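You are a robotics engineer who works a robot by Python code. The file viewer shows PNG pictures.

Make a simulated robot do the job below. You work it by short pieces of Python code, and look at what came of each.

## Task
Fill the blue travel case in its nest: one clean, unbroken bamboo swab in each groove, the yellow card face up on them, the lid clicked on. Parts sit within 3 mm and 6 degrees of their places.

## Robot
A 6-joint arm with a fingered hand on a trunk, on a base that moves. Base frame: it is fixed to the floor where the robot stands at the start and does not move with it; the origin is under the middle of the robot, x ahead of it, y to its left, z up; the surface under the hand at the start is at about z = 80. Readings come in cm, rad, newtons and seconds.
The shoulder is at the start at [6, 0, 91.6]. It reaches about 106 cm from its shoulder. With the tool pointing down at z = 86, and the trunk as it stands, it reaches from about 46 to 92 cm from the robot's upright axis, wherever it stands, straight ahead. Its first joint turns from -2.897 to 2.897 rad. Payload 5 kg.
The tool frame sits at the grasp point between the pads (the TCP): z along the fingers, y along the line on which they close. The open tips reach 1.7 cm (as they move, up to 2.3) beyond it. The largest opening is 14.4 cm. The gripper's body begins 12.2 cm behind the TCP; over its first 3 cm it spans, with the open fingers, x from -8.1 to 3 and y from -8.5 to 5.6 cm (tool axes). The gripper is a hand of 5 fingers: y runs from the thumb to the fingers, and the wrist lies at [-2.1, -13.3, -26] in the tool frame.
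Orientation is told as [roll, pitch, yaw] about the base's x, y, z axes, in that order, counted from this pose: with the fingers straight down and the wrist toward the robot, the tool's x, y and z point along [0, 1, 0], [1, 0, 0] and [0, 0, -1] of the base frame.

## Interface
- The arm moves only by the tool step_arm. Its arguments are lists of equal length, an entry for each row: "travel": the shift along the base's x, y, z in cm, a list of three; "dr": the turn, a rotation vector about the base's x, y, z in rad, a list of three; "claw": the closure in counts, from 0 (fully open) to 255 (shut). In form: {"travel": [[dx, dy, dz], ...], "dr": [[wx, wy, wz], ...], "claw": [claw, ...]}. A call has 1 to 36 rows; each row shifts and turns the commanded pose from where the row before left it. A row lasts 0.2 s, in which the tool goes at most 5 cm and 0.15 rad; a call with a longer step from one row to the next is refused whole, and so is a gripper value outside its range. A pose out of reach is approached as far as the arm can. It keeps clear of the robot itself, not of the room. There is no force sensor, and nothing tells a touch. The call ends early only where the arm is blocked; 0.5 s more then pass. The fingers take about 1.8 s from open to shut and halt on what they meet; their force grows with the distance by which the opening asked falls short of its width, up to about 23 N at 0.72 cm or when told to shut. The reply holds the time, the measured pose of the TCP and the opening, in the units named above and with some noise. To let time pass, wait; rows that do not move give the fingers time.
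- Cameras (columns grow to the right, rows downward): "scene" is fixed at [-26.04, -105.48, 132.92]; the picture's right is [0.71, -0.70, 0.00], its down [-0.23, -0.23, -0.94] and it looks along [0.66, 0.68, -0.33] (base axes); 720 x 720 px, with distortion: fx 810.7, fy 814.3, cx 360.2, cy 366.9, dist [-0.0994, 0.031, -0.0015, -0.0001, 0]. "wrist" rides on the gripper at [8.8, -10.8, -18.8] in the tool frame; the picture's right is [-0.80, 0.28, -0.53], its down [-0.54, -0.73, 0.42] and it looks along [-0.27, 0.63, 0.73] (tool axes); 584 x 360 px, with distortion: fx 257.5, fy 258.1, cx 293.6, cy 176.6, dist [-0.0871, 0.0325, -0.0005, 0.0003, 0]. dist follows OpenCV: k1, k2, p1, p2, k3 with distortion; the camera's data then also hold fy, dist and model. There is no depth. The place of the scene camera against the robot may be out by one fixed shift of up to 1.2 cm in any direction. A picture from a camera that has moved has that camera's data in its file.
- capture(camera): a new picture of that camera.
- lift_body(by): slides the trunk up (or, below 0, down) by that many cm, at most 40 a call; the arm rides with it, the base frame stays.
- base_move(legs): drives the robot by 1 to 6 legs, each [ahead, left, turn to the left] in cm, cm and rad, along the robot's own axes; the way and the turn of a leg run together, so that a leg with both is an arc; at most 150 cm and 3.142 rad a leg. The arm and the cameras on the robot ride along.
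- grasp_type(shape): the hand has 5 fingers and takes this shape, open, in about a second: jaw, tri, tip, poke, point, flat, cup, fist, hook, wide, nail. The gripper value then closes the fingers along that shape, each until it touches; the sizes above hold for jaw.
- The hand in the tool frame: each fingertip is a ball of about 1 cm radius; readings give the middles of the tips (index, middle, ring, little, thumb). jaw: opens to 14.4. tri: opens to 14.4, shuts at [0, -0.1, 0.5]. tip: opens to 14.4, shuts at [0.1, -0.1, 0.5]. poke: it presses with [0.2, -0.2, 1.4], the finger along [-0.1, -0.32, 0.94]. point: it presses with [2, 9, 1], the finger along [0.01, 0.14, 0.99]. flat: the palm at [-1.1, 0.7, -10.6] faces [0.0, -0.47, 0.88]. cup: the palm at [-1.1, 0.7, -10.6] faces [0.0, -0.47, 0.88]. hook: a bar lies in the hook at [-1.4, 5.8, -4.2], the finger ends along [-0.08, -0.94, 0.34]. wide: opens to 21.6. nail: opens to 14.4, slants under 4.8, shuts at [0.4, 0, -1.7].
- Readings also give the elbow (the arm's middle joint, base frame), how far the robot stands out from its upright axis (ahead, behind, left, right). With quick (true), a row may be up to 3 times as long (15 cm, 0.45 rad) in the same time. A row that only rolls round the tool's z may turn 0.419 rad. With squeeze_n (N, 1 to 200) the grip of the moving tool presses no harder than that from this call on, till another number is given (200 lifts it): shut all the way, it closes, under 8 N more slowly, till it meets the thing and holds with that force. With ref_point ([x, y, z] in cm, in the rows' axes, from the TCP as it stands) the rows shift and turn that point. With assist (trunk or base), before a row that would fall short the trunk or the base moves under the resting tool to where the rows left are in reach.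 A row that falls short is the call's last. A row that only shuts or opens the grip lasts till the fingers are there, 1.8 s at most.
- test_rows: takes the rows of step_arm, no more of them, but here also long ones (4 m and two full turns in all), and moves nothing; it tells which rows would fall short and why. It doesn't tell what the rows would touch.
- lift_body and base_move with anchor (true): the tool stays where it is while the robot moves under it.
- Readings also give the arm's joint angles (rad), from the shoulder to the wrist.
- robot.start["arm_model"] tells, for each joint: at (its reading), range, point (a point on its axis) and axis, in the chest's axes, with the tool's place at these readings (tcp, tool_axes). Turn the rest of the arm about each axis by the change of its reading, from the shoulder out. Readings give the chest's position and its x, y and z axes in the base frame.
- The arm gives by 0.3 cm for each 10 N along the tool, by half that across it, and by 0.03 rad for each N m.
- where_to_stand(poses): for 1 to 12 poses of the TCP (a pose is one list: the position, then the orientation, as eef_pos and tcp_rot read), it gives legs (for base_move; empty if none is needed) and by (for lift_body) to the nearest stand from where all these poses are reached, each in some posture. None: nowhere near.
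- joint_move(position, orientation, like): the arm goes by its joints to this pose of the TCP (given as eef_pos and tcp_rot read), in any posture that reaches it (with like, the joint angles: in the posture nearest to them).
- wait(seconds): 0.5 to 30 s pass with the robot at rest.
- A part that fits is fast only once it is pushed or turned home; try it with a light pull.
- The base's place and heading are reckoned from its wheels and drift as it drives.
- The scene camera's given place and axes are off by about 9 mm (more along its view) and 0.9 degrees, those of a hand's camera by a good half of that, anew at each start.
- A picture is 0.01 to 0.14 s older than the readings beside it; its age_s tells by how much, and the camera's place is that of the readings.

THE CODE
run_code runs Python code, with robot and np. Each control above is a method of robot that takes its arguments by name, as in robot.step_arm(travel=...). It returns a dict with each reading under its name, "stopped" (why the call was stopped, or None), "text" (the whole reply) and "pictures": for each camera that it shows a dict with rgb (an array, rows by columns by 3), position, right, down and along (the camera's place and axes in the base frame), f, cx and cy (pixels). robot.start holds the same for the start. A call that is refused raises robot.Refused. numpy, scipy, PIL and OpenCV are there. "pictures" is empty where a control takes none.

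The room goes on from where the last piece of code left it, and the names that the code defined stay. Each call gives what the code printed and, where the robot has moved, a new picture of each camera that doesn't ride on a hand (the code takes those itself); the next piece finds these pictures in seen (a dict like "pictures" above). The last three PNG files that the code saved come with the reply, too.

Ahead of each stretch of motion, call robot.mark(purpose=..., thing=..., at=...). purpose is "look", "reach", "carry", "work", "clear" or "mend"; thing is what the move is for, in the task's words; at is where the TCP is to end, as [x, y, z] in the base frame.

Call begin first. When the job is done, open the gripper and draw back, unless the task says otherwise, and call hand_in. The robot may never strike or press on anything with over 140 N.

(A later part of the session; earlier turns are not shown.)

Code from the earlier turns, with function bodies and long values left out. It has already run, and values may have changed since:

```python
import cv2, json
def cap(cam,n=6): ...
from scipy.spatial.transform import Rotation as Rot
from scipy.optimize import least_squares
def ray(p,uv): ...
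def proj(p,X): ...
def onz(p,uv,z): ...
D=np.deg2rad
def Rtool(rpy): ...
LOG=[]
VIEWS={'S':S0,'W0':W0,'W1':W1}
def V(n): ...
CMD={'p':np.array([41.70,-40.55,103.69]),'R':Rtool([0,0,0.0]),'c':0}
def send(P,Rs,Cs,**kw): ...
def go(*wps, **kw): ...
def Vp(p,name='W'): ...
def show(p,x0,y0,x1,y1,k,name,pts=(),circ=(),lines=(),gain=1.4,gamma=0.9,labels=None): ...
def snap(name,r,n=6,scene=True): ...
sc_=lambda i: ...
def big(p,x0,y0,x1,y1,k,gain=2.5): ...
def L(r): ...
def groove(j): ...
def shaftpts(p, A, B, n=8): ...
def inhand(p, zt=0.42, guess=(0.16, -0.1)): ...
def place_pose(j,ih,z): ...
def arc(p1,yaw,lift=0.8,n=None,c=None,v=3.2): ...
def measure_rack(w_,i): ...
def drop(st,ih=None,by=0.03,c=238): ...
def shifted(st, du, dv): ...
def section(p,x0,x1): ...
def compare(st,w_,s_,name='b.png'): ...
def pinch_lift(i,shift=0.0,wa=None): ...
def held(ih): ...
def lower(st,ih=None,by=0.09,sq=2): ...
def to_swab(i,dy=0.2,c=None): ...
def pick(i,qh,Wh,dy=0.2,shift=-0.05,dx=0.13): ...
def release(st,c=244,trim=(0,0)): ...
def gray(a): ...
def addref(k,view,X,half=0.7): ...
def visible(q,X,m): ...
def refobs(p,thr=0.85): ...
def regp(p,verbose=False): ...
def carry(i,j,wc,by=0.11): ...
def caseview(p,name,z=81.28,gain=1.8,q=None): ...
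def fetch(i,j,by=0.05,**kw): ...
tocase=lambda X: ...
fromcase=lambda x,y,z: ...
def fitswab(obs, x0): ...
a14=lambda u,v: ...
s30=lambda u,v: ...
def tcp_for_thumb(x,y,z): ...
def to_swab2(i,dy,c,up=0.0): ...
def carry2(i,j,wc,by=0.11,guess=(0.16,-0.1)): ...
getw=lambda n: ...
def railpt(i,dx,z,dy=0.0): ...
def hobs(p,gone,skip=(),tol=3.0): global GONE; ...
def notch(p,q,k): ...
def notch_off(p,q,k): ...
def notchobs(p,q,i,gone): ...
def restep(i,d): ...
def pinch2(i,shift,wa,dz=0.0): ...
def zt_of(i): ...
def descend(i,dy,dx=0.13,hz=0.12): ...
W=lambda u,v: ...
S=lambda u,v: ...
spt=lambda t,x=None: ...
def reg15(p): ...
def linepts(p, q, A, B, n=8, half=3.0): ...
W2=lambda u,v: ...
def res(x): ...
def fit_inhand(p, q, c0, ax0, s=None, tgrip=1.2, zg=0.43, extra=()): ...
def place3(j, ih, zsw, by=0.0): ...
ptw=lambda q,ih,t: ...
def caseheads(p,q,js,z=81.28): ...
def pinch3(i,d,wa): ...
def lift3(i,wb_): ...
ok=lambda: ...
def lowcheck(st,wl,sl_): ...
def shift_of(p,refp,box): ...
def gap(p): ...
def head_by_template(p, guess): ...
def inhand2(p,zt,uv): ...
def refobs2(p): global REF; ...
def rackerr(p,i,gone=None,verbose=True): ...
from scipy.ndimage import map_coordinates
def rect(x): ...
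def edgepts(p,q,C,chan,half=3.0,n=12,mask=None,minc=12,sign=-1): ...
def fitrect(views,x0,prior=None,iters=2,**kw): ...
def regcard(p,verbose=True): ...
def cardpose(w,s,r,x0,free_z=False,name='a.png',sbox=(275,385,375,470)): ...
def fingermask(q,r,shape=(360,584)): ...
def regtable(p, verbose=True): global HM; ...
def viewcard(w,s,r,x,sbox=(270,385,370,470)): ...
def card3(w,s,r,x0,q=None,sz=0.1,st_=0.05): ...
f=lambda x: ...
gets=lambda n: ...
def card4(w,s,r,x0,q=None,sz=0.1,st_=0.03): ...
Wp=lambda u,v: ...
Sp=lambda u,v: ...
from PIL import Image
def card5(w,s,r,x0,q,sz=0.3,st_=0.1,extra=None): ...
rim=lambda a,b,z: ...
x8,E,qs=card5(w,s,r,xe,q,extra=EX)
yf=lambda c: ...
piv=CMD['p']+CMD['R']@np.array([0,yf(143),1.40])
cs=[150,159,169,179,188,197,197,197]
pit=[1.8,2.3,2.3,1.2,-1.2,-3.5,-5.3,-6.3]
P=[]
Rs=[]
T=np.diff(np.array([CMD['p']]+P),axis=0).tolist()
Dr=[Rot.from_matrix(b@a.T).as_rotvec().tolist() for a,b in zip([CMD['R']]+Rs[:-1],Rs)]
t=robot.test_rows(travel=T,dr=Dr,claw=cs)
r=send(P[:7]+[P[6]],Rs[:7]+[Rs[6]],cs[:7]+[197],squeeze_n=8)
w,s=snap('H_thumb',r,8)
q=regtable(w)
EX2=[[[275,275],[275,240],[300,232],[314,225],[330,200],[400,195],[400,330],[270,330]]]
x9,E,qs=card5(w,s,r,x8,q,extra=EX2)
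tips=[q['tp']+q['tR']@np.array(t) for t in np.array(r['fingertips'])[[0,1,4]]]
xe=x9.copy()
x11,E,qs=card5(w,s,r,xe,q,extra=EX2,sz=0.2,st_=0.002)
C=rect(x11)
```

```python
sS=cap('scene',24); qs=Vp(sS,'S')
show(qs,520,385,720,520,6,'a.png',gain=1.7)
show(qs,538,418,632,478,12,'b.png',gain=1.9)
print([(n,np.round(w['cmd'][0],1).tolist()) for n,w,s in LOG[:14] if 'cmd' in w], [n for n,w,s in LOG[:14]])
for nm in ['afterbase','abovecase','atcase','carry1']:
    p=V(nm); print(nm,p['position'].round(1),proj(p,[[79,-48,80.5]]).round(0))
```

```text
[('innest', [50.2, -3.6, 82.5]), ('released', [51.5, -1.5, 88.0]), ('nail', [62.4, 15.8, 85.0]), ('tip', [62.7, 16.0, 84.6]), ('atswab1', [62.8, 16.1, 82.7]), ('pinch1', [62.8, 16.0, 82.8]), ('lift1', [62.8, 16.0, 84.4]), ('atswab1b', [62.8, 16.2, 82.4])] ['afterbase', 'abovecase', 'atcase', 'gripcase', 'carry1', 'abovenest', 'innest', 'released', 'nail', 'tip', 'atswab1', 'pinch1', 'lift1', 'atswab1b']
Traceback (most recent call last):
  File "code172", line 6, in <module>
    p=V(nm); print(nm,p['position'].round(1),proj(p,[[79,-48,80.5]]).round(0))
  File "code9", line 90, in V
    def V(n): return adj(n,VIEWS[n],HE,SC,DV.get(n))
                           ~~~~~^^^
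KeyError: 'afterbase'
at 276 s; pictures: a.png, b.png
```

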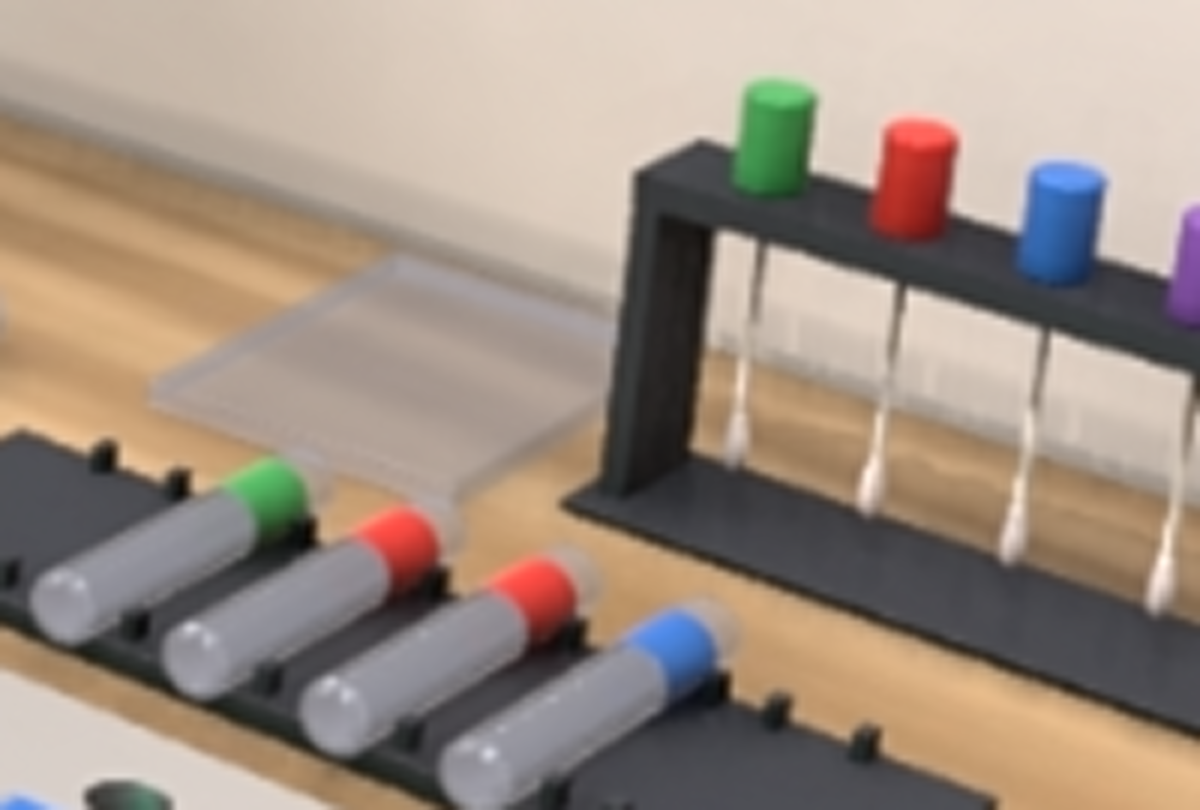

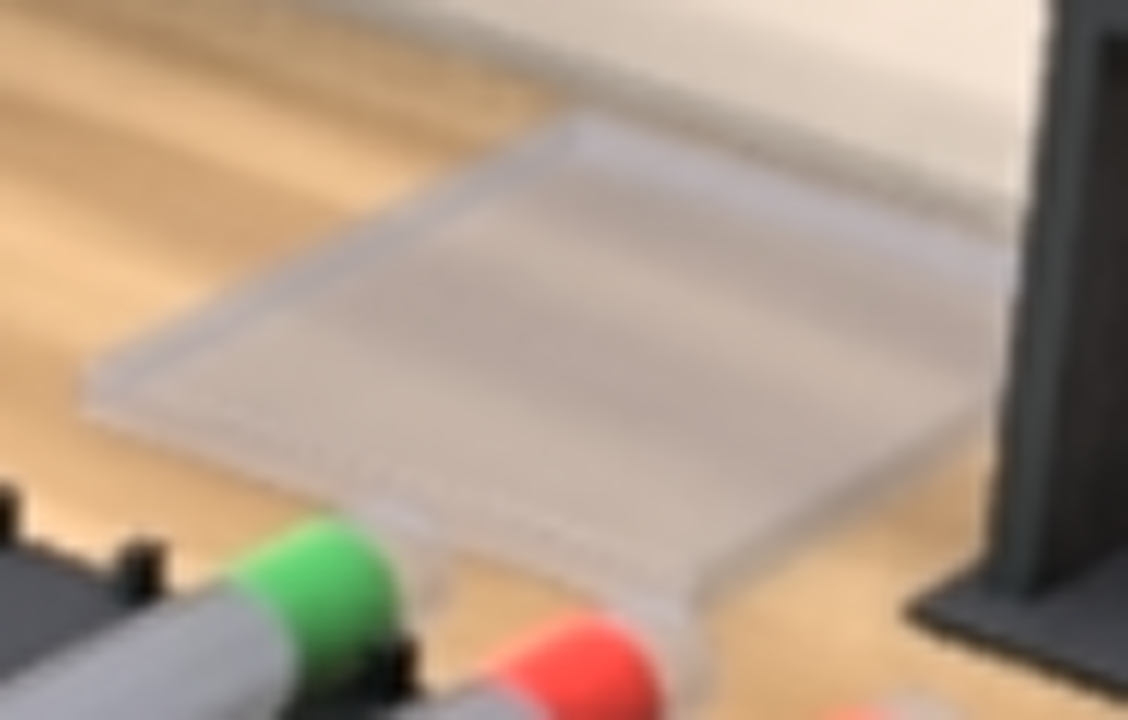

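```python
def px(u,v,x0,y0,k): return np.array([(u+.5)/k-.5+x0,(v+.5)/k-.5+y0])
B=lambda u,v:px(u,v,538,418,12); A=lambda u,v:px(u,v,520,385,6)
for nm,uv,z in [('Ltop',B(85,372),80.72),('Lbot',B(85,412),80.15),('Ftop',B(578,112),80.72),('Fbot',B(578,152),80.15),('Ntop',B(697,572),80.72),('Nbot',B(697,615),80.15),
                ('standbase corner',B(905,610),80.45),('post foot NL',A(602,487),80.45),('post foot N',A(622,497),80.45),('post foot far',A(690,452),80.45),('table back edge',A(0,112),80.15),('table back edge',A(390,255),80.15),('table back edge',A(710,350),80.15),('table back edge',A(1190,520),80.15),('tuberack corner',A(22,430),80.7),('tuberack corner2',A(995,805),80.7)]:
    print(nm,onz(qs,uv,z)[0].round(2))
for z in [89,90,91,92]: print(z,onz(qs,A(637,173),z)[0].round(2),onz(qs,A(700,142),z)[0].round(2))
for z in [93,94,95]: print(z,onz(qs,A(780,92),z)[0].round(2))
for n,w_,s_ in LOG[:6]:
    print(n,np.array(w_['position']).round(1),proj(w_,[[79,-48,80.5]]).round(0))
print(list(VIEWS))
```

```text
Ltop [ 72.85 -41.42  80.72]
Lbot [ 72.92 -41.43  80.15]
Ftop [ 84.96 -41.24  80.72]
Fbot [ 84.96 -41.29  80.15]
Ntop [ 73.23 -50.06  80.72]
Nbot [ 73.26 -50.1   80.15]
standbase corner [ 74.63 -52.14  80.45]
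post foot NL [ 76.17 -52.41  80.45]
post foot N [ 76.01 -53.05  80.45]
post foot far [ 79.59 -52.94  80.45]
table back edge [ 87.24 -26.5   80.15]
table back edge [ 85.99 -40.45  80.15]
table back edge [ 86.42 -49.89  80.15]
table back edge [ 85.45 -63.37  80.15]
tuberack corner [ 68.22 -40.76  80.7 ]
tuberack corner2 [ 67.39 -66.73  80.7 ]
89 [ 75.35 -52.75  89.  ] [ 78.32 -52.82  89.  ]
90 [ 72.96 -53.95  90.  ] [ 75.86 -54.01  90.  ]
91 [ 70.57 -55.14  91.  ] [ 73.4 -55.2  91. ]
92 [ 68.18 -56.33  92.  ] [ 70.93 -56.39  92.  ]
93 [ 72.65 -57.34  93.  ]
94 [ 70.08 -58.53  94.  ]
95 [ 67.51 -59.73  95.  ]
afterbase [ 30.9 -31.8 122.5] [[310. 143.]]
abovecase [ 42.8 -28.6 106.4] [[332. 116.]]
atcase [ 42.8 -28.7 101.4] [[351.  98.]]
gripcase [ 43.  -28.7 100.8] [[353.  96.]]
carry1 [ 37.3 -21.2 106.8] [[458. 332.]]
abovenest [ 41.3 -14.1 103.9] [[ 37973. 224657.]]
['S', 'W0', 'W1', 'W2', 'W3', 'W5', 'W6', 'W8', 'W9']
at 276 s; pictures: none, as the robot has not moved
```

```python
b0=onz(qs,[440.5,425],80.15)[0]; print('board bottom right',b0)
d=ray(qs,np.array([[505.5,255.5]]))[0]; t=(b0[1]-qs['position'][1])/d[1]; print('board top right',qs['position']+t*d)
for nm,uv in [('t1 cap end',(503,415)),('t1 foot',(463,431)),('t2 cap end',(519,437)),('t2 foot',(469,451))]: print(nm,onz(qs,uv,81.0)[0].round(1))
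def rows(P,Rs):
    T=np.diff(np.array([CMD['p']]+list(P)),axis=0).tolist(); Dr=[Rot.from_matrix(b@a.T).as_rotvec().tolist() for a,b in zip([CMD['R']]+list(Rs[:-1]),Rs)]
    return dict(travel=T,dr=Dr,claw=[CMD['c']]*len(P))
Y=lambda a,p=0,r=0:Rtool([D(r),D(p),D(a)])
P=[[51.6,-4.5,87],[72.2,-41.7,91],[77,-45.5,82],[75.5,-43.5,82],[77,-43.5,82],[77,-43.5,90],[50.2,-3.6,88],[50.2,-3.6,83.5]]
Rs=[Y(-3,-3),Y(-60),Y(-65),Y(-40),Y(-70),Y(-70),Y(-1.3),Y(-1.3)]
print(robot.test_rows(**rows([np.array(p,float) for p in P],Rs))['text'])
```

```text
board bottom right [ 69.53 -23.36  80.15]
board top right [ 84.8  -23.36 106.24]
t1 cap end [ 78.8 -29.1  81. ]
t1 foot [ 68.6 -28.8  81. ]
t2 cap end [ 73.1 -36.4  81. ]
t2 foot [ 63.3 -34.3  81. ]
every row is in reach
fingertips at the last pose, as now bent (base frame): [[52.7, -2.5, 83.3], [52.5, -4.9, 83.3], [49.1, -7.1, 91.9], [48.9, -8.8, 92.8], [47.8, -3.6, 83.5]]
at 276 s; pictures: scene
```

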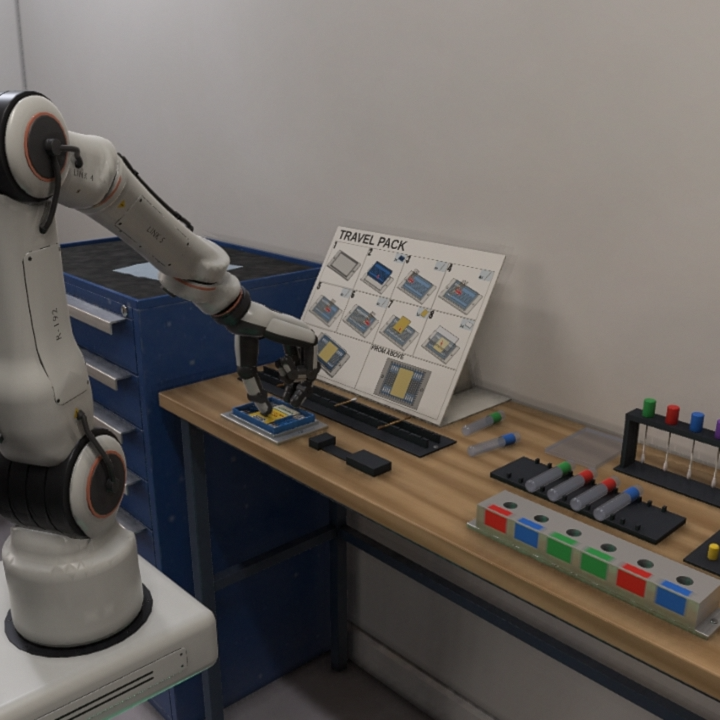

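```python
robot.mark(purpose='clear',thing='yellow card',at=[53.8,-9.5,87.5])
r=go(dict(p=CMD['p']+[0,0,1.3],R=Y(-2.1,-4),n=2,ease=False),dict(p=[53.8,-9.5,87.5],R=Y(-10),v=2.5))
w,s=snap('cardin',r,10)
q=regtable(w)
caseview(w,'c.png',z=81.68,q=q,gain=1.6)
show(Vp(s,'S'),218,385,330,450,10,'b.png',gain=1.6)
```

```text
t 277.9 pos [53.72, -9.46, 87.91] rot [0.004, 0.004, -0.175] w 3.33 stop None | cmd [53.8 -9.5 87.5] [0.0, 0.0, -0.175]
['nestFL', 'nestFR', 'scrR', 'nestBL']
reg n 4 tcp [53.82 -9.4  87.87] -cmd [0.02 0.1  0.37] drot [ 0.06 -0.01  0.04] rms 0.24
at 278 s; pictures: scene, c.png, b.png
```

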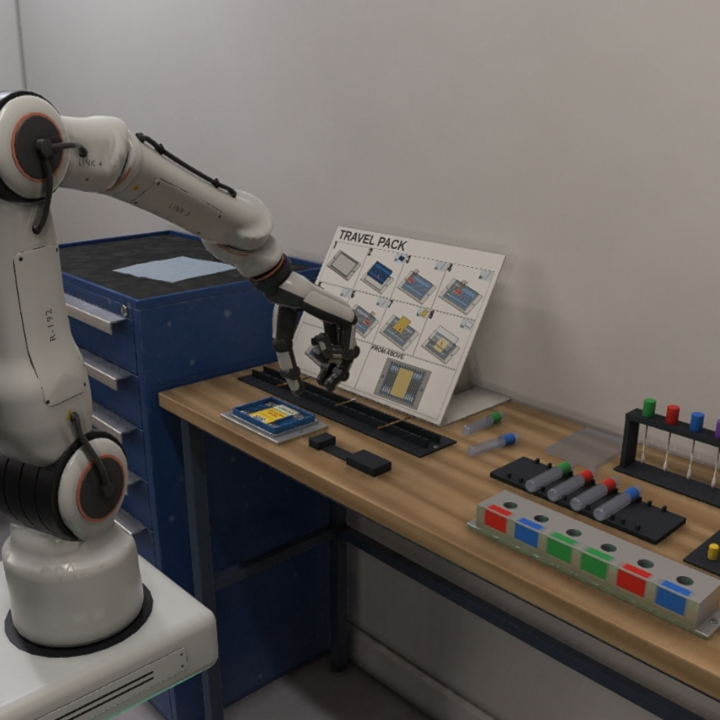

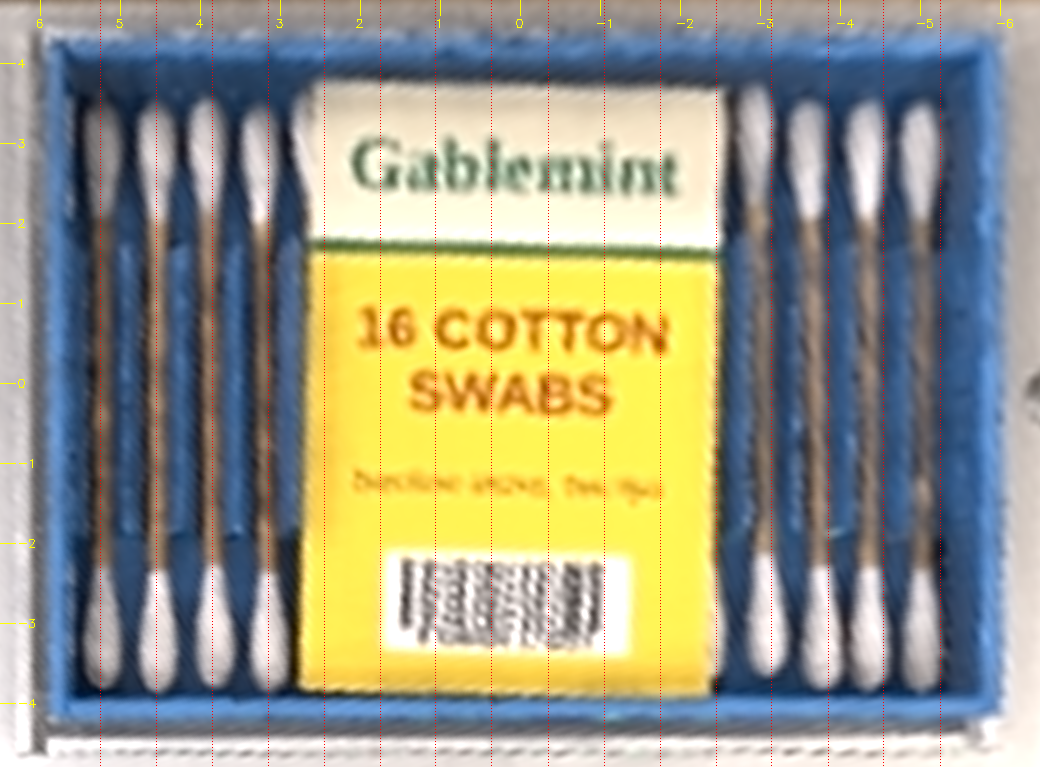

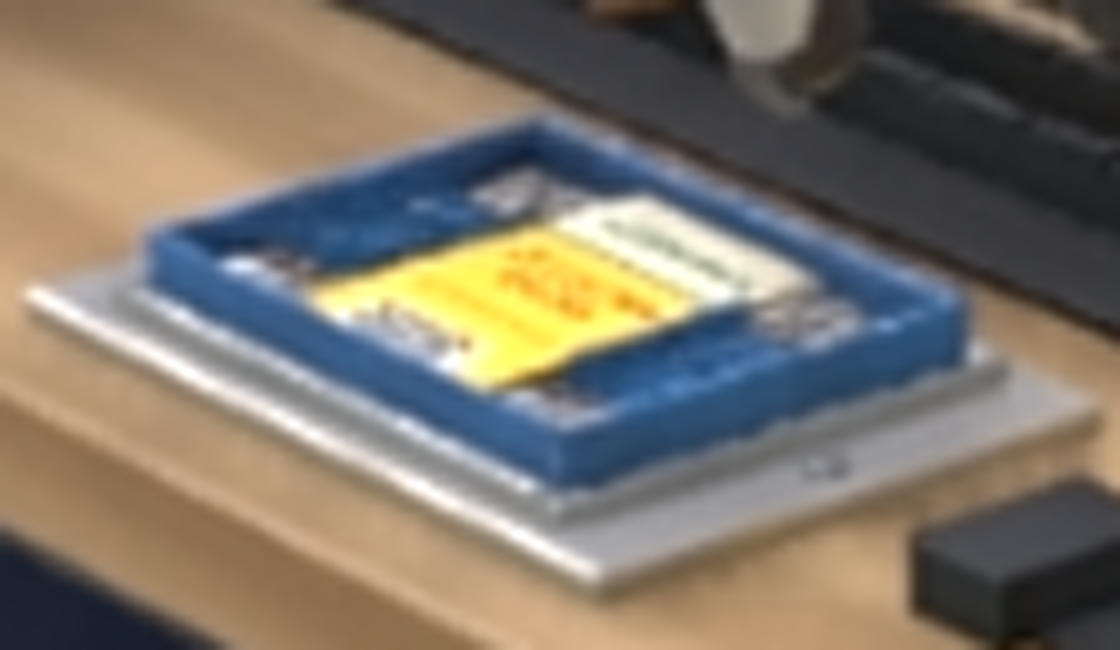

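```python
robot.mark(purpose='reach',thing='lid',at=[72.2,-41.7,90.0])
r=go(dict(p=[72.2,-41.7,90.0],R=Y(-60),v=3.5))
w,s=snap('lidview',r,16)
q=Vp(w); print(q['tp'],r['text'])
show(q,0,0,584,360,3,'a.png',gain=1.4,lines=[[[72.88,-41.42,80.72],[84.96,-41.27,80.72],[85.2,-49.9,80.72],[73.25,-50.08,80.72],[72.88,-41.42,80.72]]])
```

```text
t 280.6 pos [72.18, -41.74, 90.18] rot [0.0, 0.004, -1.047] w 3.32 stop None | cmd [ 72.2 -41.7  90. ] [0.0, 0.0, -1.047]
[ 72.21 -41.73  90.12] clock: 280.6
eef_pos: [72.18, -41.74, 90.18]
tcp_rot: [0.0, 0.004, -1.047]
width: 3.32
shape: tri
fingertips: [[1.13, 2.63, 0.5], [-1.16, 2.55, 0.48], [-3.52, -1.01, -7.77], [-5.07, -1.2, -8.83], [0.0, -2.74, 0.4]]
joint angles: [0.154, 0.407, 0.0, 1.408, -0.909, 1.145, 0.834]
elbow: [23.29, -25.09, 122.5]
joints allow a turn about the tool's z of: [1.047, -2.269]
trunk travel left (down, up): [-32.5, 26.5]
robot x, y, heading: [-0.05, -22.11, -0.001]
stands out: [78.0, 31.9, 31.9, 31.9]
chest position: [0.06, -22.25, 91.63]
chest axes: [[1.0, -0.0016, -0.0013], [0.0016, 1.0, 0.0], [0.0013, 0.0, 1.0]]
at 281 s; pictures: scene, a.png
```

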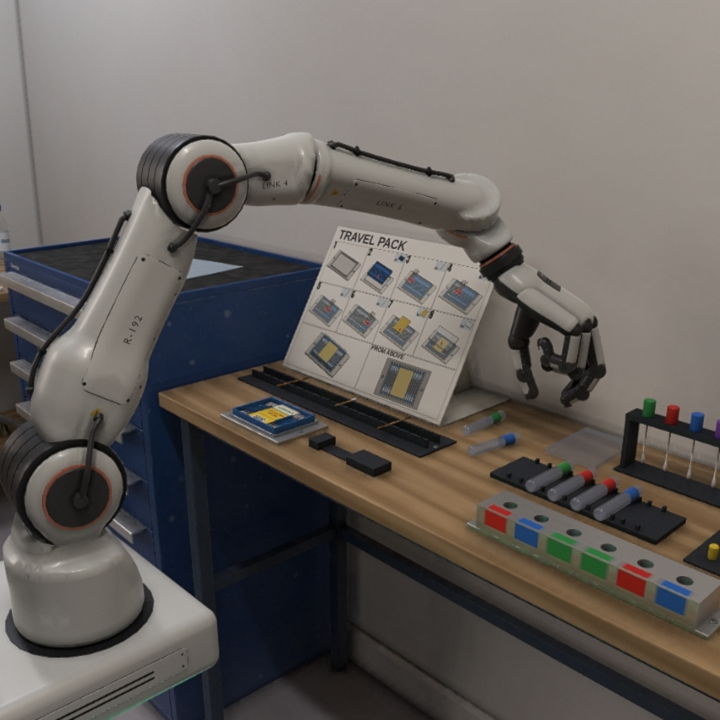

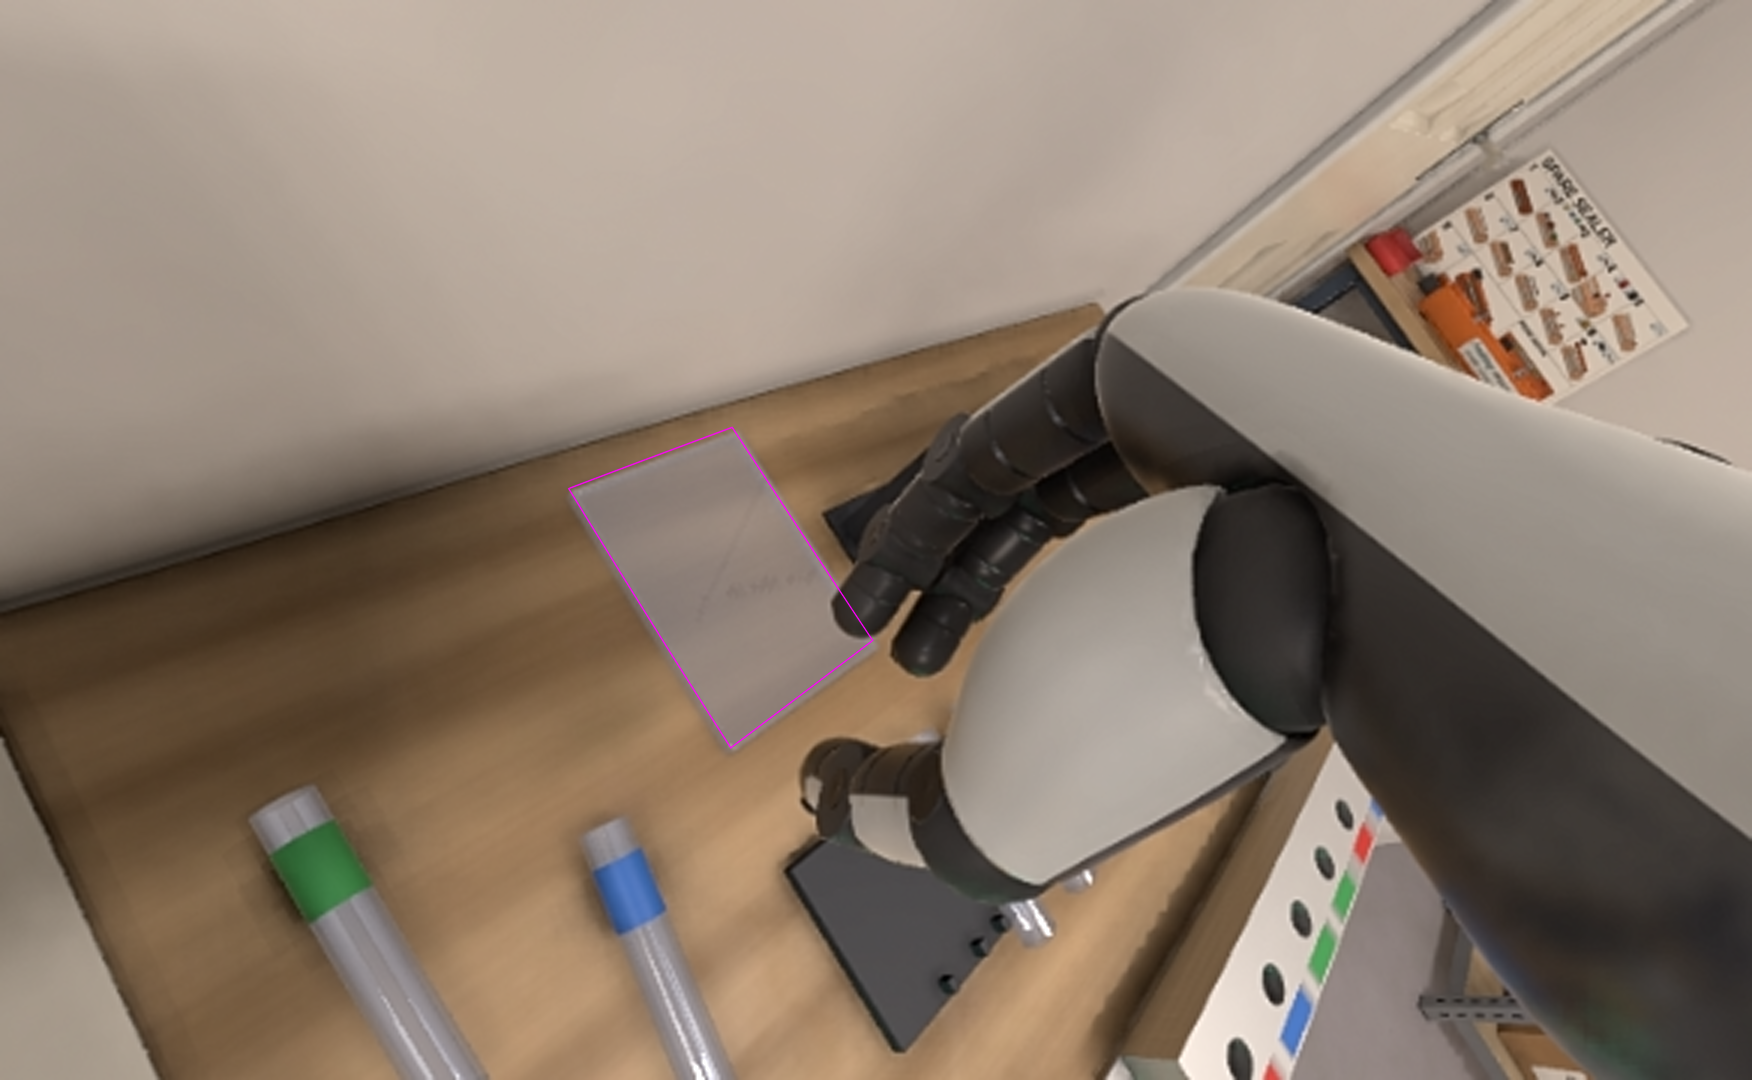

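```python
def topmap(q,cx,cy,z,hx,hy,res,name,gain=1.6,lines=(),pts=()):
    xs=np.arange(cx+hx,cx-hx,-res); ys=np.arange(cy+hy,cy-hy,-res)
    X,Yy=np.meshgrid(xs,ys,indexing='ij'); uv=proj(q,np.c_[X.ravel(),Yy.ravel(),np.full(X.size,z)]).reshape(X.shape+(2,)).astype(np.float32)
    a=cv2.remap(q['f32'].astype(np.float32),uv[...,0],uv[...,1],cv2.INTER_CUBIC); a=np.ascontiguousarray(np.clip(a*gain,0,255).astype(np.uint8))
    T=lambda p:(int(round((cy+hy-p[1])/res)),int(round((cx+hx-p[0])/res)))
    for xx in range(int(cx-hx)+1,int(cx+hx)+1):
        if xx%2==0: cv2.putText(a,str(xx),(2,T([xx,0])[1]+4),0,0.45,(255,255,0),1); cv2.line(a,(24,T([xx,0])[1]),(40,T([xx,0])[1]),(255,255,0),1)
    for yy in range(int(cy-hy),int(cy+hy)+1):
        if yy%2==0: cv2.putText(a,str(yy),(T([0,yy])[0]-14,14),0,0.45,(255,255,0),1); cv2.line(a,(T([0,yy])[0],18),(T([0,yy])[0],34),(255,255,0),1)
    for L in lines: cv2.polylines(a,[np.array([T(p) for p in L],np.int32)],False,(255,0,255),1,cv2.LINE_AA)
    for p in pts: cv2.circle(a,T(p),3,(255,0,0),-1)
    Image.fromarray(a).save(name)
topmap(q,77,-42,80.3,13,15,0.025,'a.png')
show(q,180,132,305,260,8,'b.png',gain=1.7)
qs=Vp(s,'S'); show(qs,500,325,620,420,10,'c.png',gain=2.0)
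```

```text
at 281 s; pictures: a.png, b.png, c.png
```

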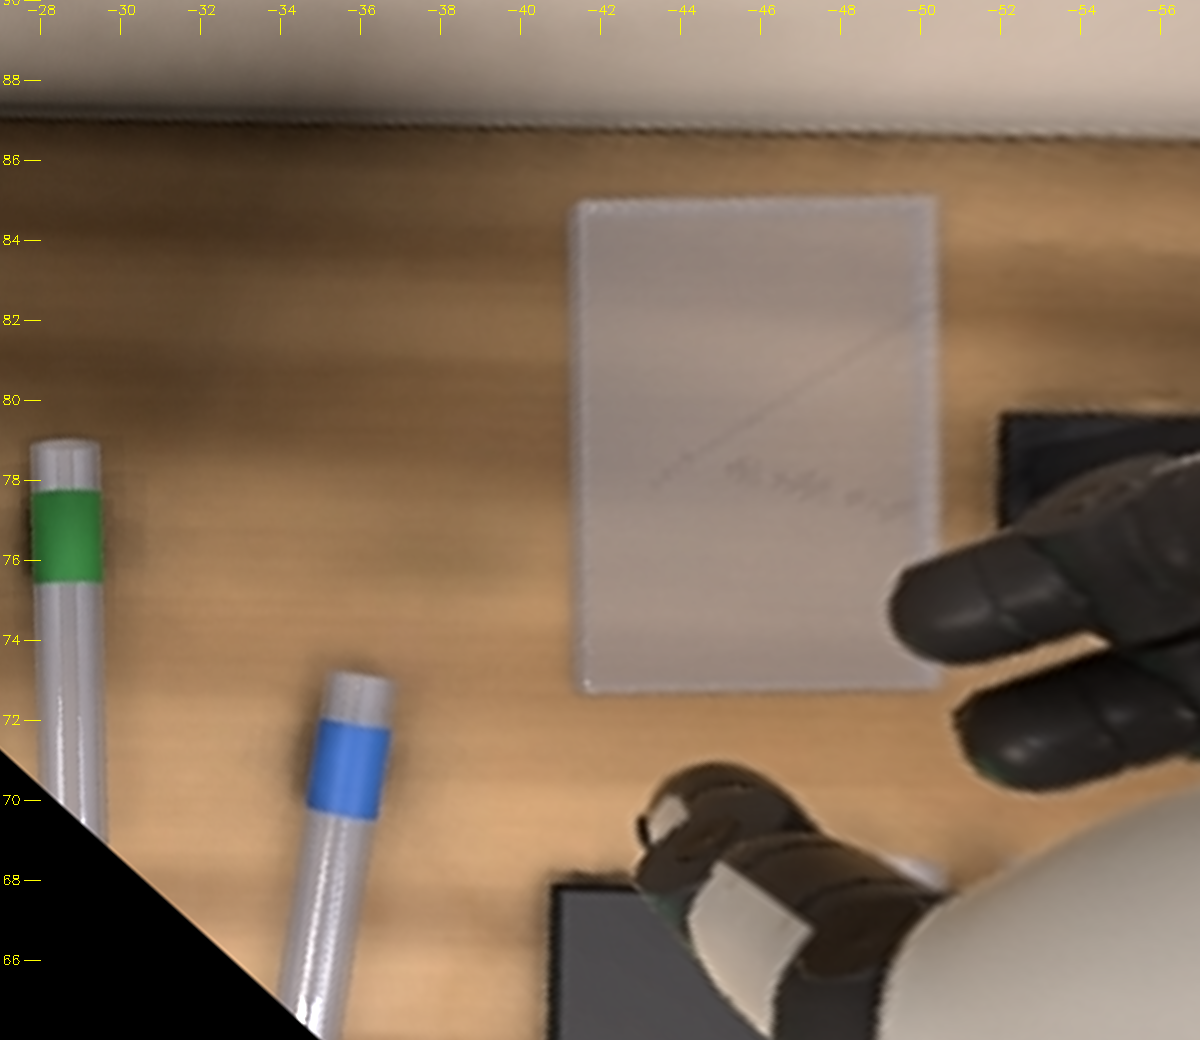

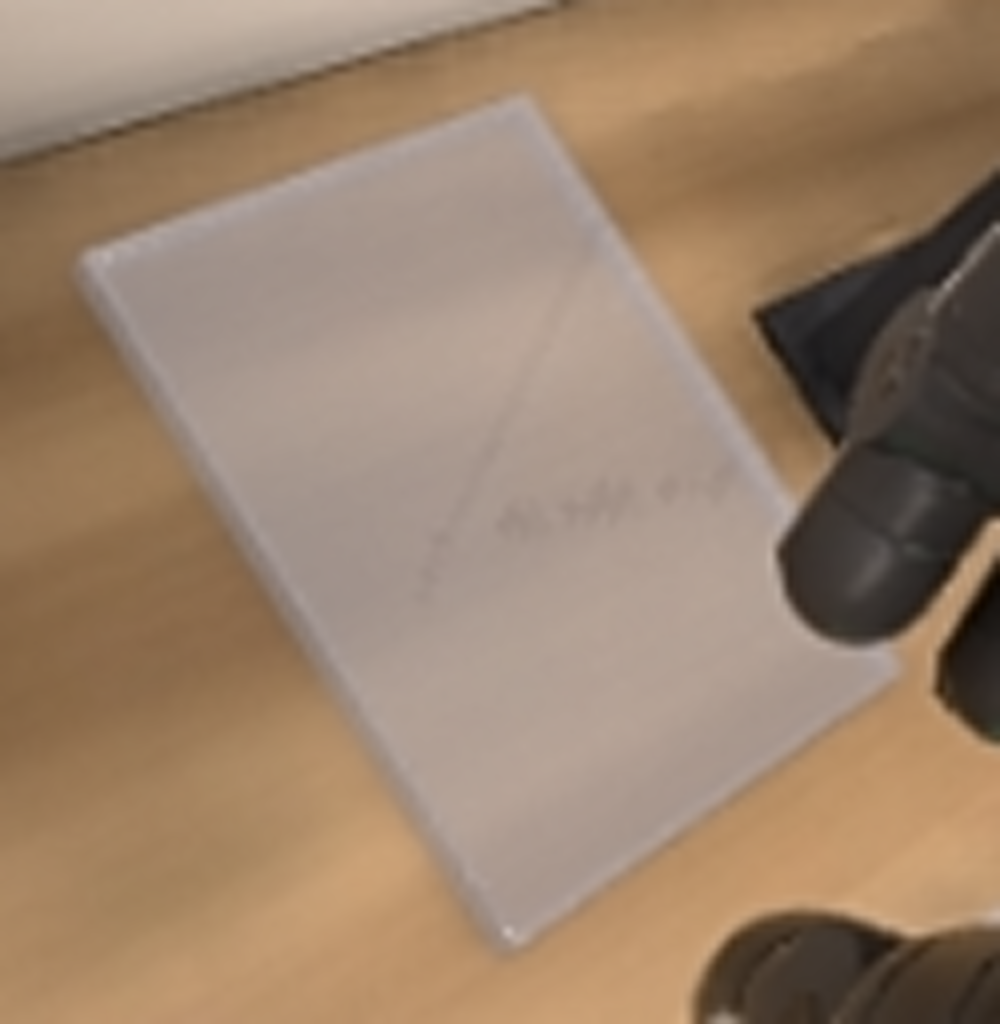

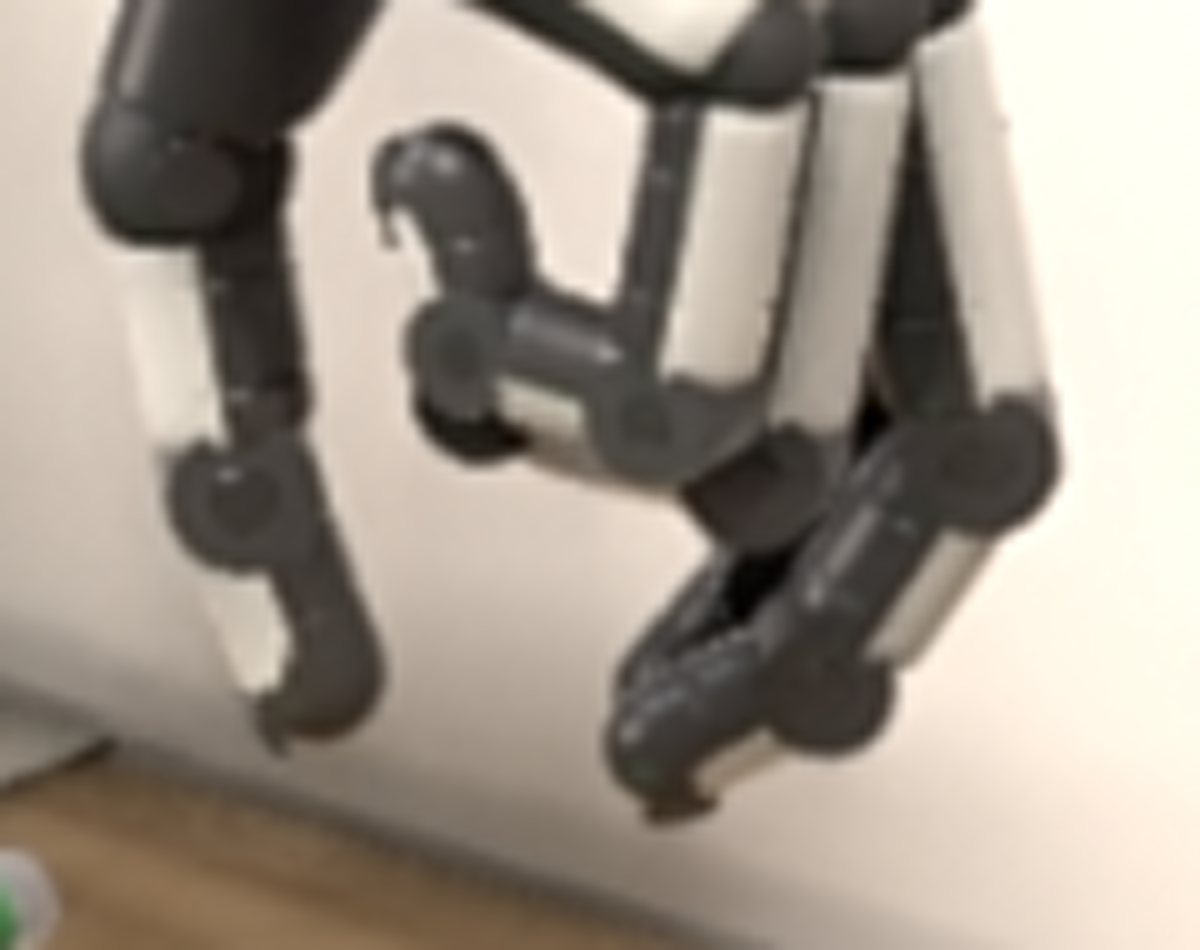

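```python
def boxsil(x,q):
    # x=[cx,cy,ztop,yaw,L,W,h,(tiltx,tilty)] -> four silhouette edges (A,B,kind)
    xx=np.r_[x[:6],x[7:9]] if len(x)>7 else np.r_[x[:6],0,0]
    C=rect(xx); nz=np.cross(C[1]-C[0],C[2]-C[1]); nz/=np.linalg.norm(nz); nz*=np.sign(nz[2]); out=[]
    for e in range(4):
        A,B=C[e],C[(e+1)%4]; no=(A+B)/2-C.mean(0); no/=np.linalg.norm(no)
        if no@(q['position']-A)>0: out.append((A-nz*x[6],B-nz*x[6],'bot'))
        else: out.append((A,B,'top'))
    return out,C
def linepts(q,A,B,cen,chan,half=3.0,n=14,mask=None,minc=6,sign=-1,rng=(0.1,0.9)):
    out=[]
    for s_ in np.linspace(*rng,n):
        X=A+(B-A)*s_;uv=proj(q,[X,X+(B-A)*0.02]);d=uv[1]-uv[0];d/=np.linalg.norm(d);nn=np.array([-d[1],d[0]]);nn*=np.sign(nn@(uv[0]-cen));c=uv[0]
        if not(6<c[0]<chan.shape[1]-7 and 6<c[1]<chan.shape[0]-7): continue
        if mask is not None and mask[int(c[1])-3:int(c[1])+4,int(c[0])-3:int(c[0])+4].any(): continue
        ts=np.arange(-half,half+.01,0.1)
        pr=np.mean([map_coordinates(chan,[c[1]+k*d[1]+ts*nn[1],c[0]+k*d[0]+ts*nn[0]],order=1) for k in(-1.5,-.75,0,.75,1.5)],0)
        g=sign*np.gradient(cv2.GaussianBlur(pr[None],(0,0),4)[0]);i=np.argmax(g)
        if g[i]*20<minc or i<5 or i>len(ts)-6: continue
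        ww=np.clip(g-0.5*g[i],0,None);ww[:max(0,i-12)]=0;ww[i+13:]=0
        out.append(c+nn*(ww*ts).sum()/ww.sum())
    return np.array(out)
def fitbox(views,x0,prior,iters=3,**kw):
    x=np.array(x0,float)
    for it in range(iters):
        E=[]
        for q,ch,m in views:
            ed,C=boxsil(x,q);cen=proj(q,C.mean(0))[0]; E.append([linepts(q,A,B,cen,ch,mask=m,**kw) for A,B,k in ed])
        def res(x):
            o=[]
            for (q,ch,m),pts in zip(views,E):
                for (A,B,k),uv in zip(boxsil(x,q)[0],pts):
                    if len(uv)==0: continue
                    n_=np.cross(A-q['position'],B-q['position']);n_/=np.linalg.norm(n_)
                    d=ray(q,uv);d/=np.linalg.norm(d,axis=1)[:,None];o.append(d@n_*q['f']/0.4)
            o.append(prior(x)); return np.concatenate(o)
        rr=least_squares(res,x,loss='soft_l1');x=rr.x
    return x,E,rr
chl=lambda p:(p['f32'][...,2]-0.55*p['f32'][...,0]).astype(float)
dark=lambda p,t=55:cv2.dilate((p['f32'].max(-1)<t).astype(np.uint8),np.ones((1,1),np.uint8))>0
Ms=dark(sS,60); cv2.circle(Ms.view(np.uint8),(569,465),6,1,-1); cv2.circle(Ms.view(np.uint8),(590,473),7,1,-1)
qS=Vp(sS,'S'); Mw=dark(w,50)
xl0=np.array([78.9,-45.75,80.72,0.01,12.0,8.7,0.57])
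xl,E,rr=fitbox([(q,chl(w),Mw),(qS,chl(sS),Ms)],xl0,lambda x:[0.0])
print(xl,np.rad2deg(xl[3]),[[len(e) for e in v] for v in E],np.sqrt(np.mean(rr.fun**2)),np.sqrt(np.diag(np.linalg.inv(rr.jac.T@rr.jac))))
xl2,E2,rr=fitbox([(q,chl(w),Mw)],xl0,lambda x:[(x[2]-x[6]-80.15)/0.01,(x[6]-0.57)/0.01]); print(xl2)
xl3,E3,rr=fitbox([(qS,chl(sS),Ms)],xl0,lambda x:[(x[2]-x[6]-80.15)/0.01,(x[6]-0.57)/0.01]); print(xl3)
def showbox(q,x,box,k,name,E=None,gain=1.7,**kw):
    ed,C=boxsil(x,q); pts=[] if E is None else [onz(q,u,x[2])[0] for e in E for u in e]
    show(q,*box,k,name,gain=gain,pts=pts,lines=[list(C)+[C[0]]]+[[A,B] for A,B,kk in ed if kk=='bot'],**kw)
showbox(q,xl,(180,132,305,260),8,'a.png',E[0]); showbox(qS,xl,(538,418,632,478),12,'b.png',E[1])
```

```text
[ 78.81 -45.71  80.79   0.01  12.13   8.78   0.59] 0.7180983038039696 [[14, 10, 14, 14], [7, 7, 10, 14]] 0.3124532621176308 [0.01 0.01 0.02 0.   0.02 0.04 0.04]
[ 78.82 -45.75  80.72   0.01  12.17   8.8    0.57]
[ 78.89 -45.64  80.72   0.01  12.15   8.86   0.57]
at 281 s; pictures: a.png, b.png
```

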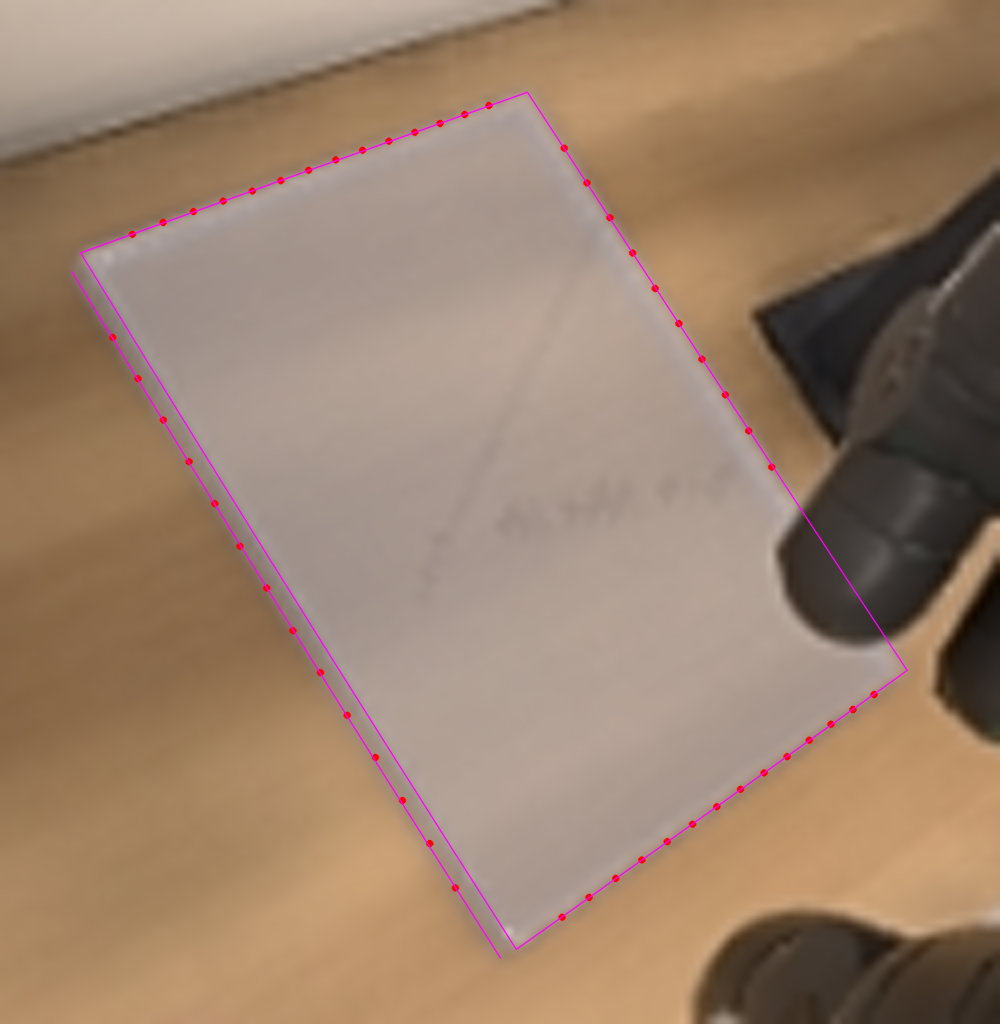

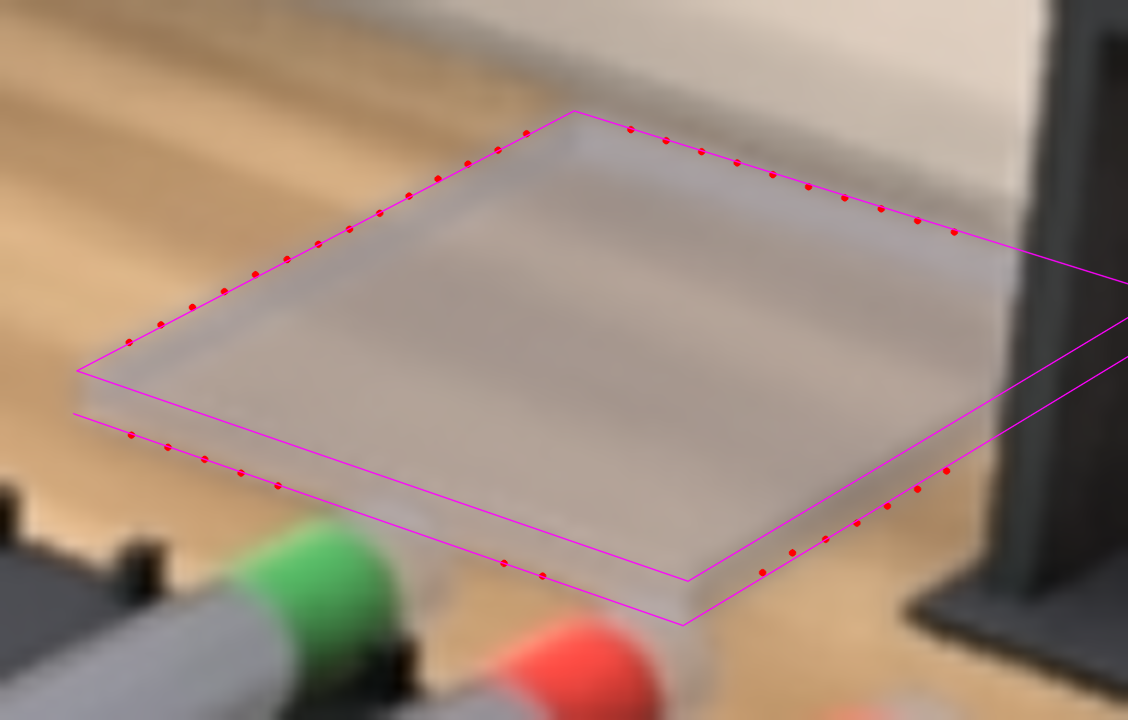

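```python
qs=Vp(s,'S')
def onx(uv,xt_):
    d=ray(qs,np.array([uv]))[0]; o=(qs['position']-q['tp'])@q['tR']; dd=d@q['tR']; t=(xt_-o[0])/dd[0]; return o+t*dd
Cc=lambda u,v:px(u,v,500,325,10)
for nm,uv,xx in [('mid PIP c',(985,465),-2.3),('mid PIP out',(1060,465),-1.6),('mid DIP c',(825,690),-2.0),('mid DIP bot',(830,752),-2.0),('mid ball',(662,748),-1.2),('mid nail',(648,824),-1.6),('ring PIP c',(775,480),-4.6),('ring PIP out',(840,470),-4.0),('little PIP c',(655,420),-6.6),('little PIP out',(715,440),-6.0),('little DIP bot',(480,465),-5.5),('thumb ball',(320,678),0),('thumb nail',(283,754),-0.4),('thumb IP out',(166,495),0),('thumb MCP out',(83,160),0),('MCP mid out',(975,10),-1.6)]:
    print(nm,onx(Cc(*uv),xx).round(2))
print(r['fingertips'])
# stand from both cameras
print('stand base far-left corner',onz(q,px(752,315,180,132,8),80.45)[0].round(2),'post foot',onz(q,px(812,345,180,132,8),80.45)[0].round(2))
```

```text
mid PIP c [-2.3   6.69 -4.65]
mid PIP out [-1.6   7.74 -4.52]
mid DIP c [-2.    4.79 -0.96]
mid DIP bot [-2.    4.94 -0.02]
mid ball [-1.2   2.56  0.46]
mid nail [-1.6   2.46  1.51]
ring PIP c [-4.6   3.81 -4.9 ]
ring PIP out [-4.    4.69 -4.93]
little PIP c [-6.6   2.13 -6.25]
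little PIP out [-6.    2.96 -5.85]
little DIP bot [-5.5  -0.22 -5.01]
thumb ball [ 0.   -2.52  0.33]
thumb nail [-0.4  -2.95  1.44]
thumb IP out [ 0.   -4.97 -2.29]
thumb MCP out [ 0.   -6.52 -7.31]
MCP mid out [ -1.6    5.94 -11.06]
[[1.13, 2.63, 0.5], [-1.16, 2.55, 0.48], [-3.52, -1.01, -7.77], [-5.07, -1.2, -8.83], [0.0, -2.74, 0.4]]
stand base far-left corner [ 79.62 -51.88  80.45] post foot [ 78.63 -52.69  80.45]
at 281 s; pictures: none, as the robot has not moved
```

```python
robot.mark(purpose='reach',thing='lid',at=[77.5,-44.1,82.5])
r=go(dict(p=[76.9,-43.6,84.6],R=Y(-47),n=4),dict(p=[77.5,-44.1,82.5],R=Y(-45),n=3),dict(n=1))
w,s=snap('lidhover',r,12)
q=Vp(w); qs=Vp(s,'S'); print(q['tp'],r['fingertips'])
tips=[q['tp']+q['tR']@np.array(t) for t in np.array(r['fingertips'])[[0,1,4]]]; print(np.round(tips,2))
showbox(q,xl,(170,120,400,340),5,'a.png'); showbox(qs,xl,(530,360,660,480),9,'b.png',circ=[(t,0.9) for t in tips],gain=2.0)
```

```text
t 283.1 pos [77.41, -44.13, 82.8] rot [0.0, 0.004, -0.786] w 3.32 stop None | cmd [ 77.5 -44.1  82.5] [0.0, 0.0, -0.785]
[ 77.47 -44.12  82.69] [[1.13, 2.63, 0.5], [-1.16, 2.55, 0.48], [-3.52, -1.01, -7.77], [-5.07, -1.2, -8.83], [0.0, -2.74, 0.4]]
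[[ 80.13 -45.19  82.18]
 [ 78.46 -46.75  82.2 ]
 [ 75.54 -42.19  82.29]]
at 283 s; pictures: scene, a.png, b.png
```

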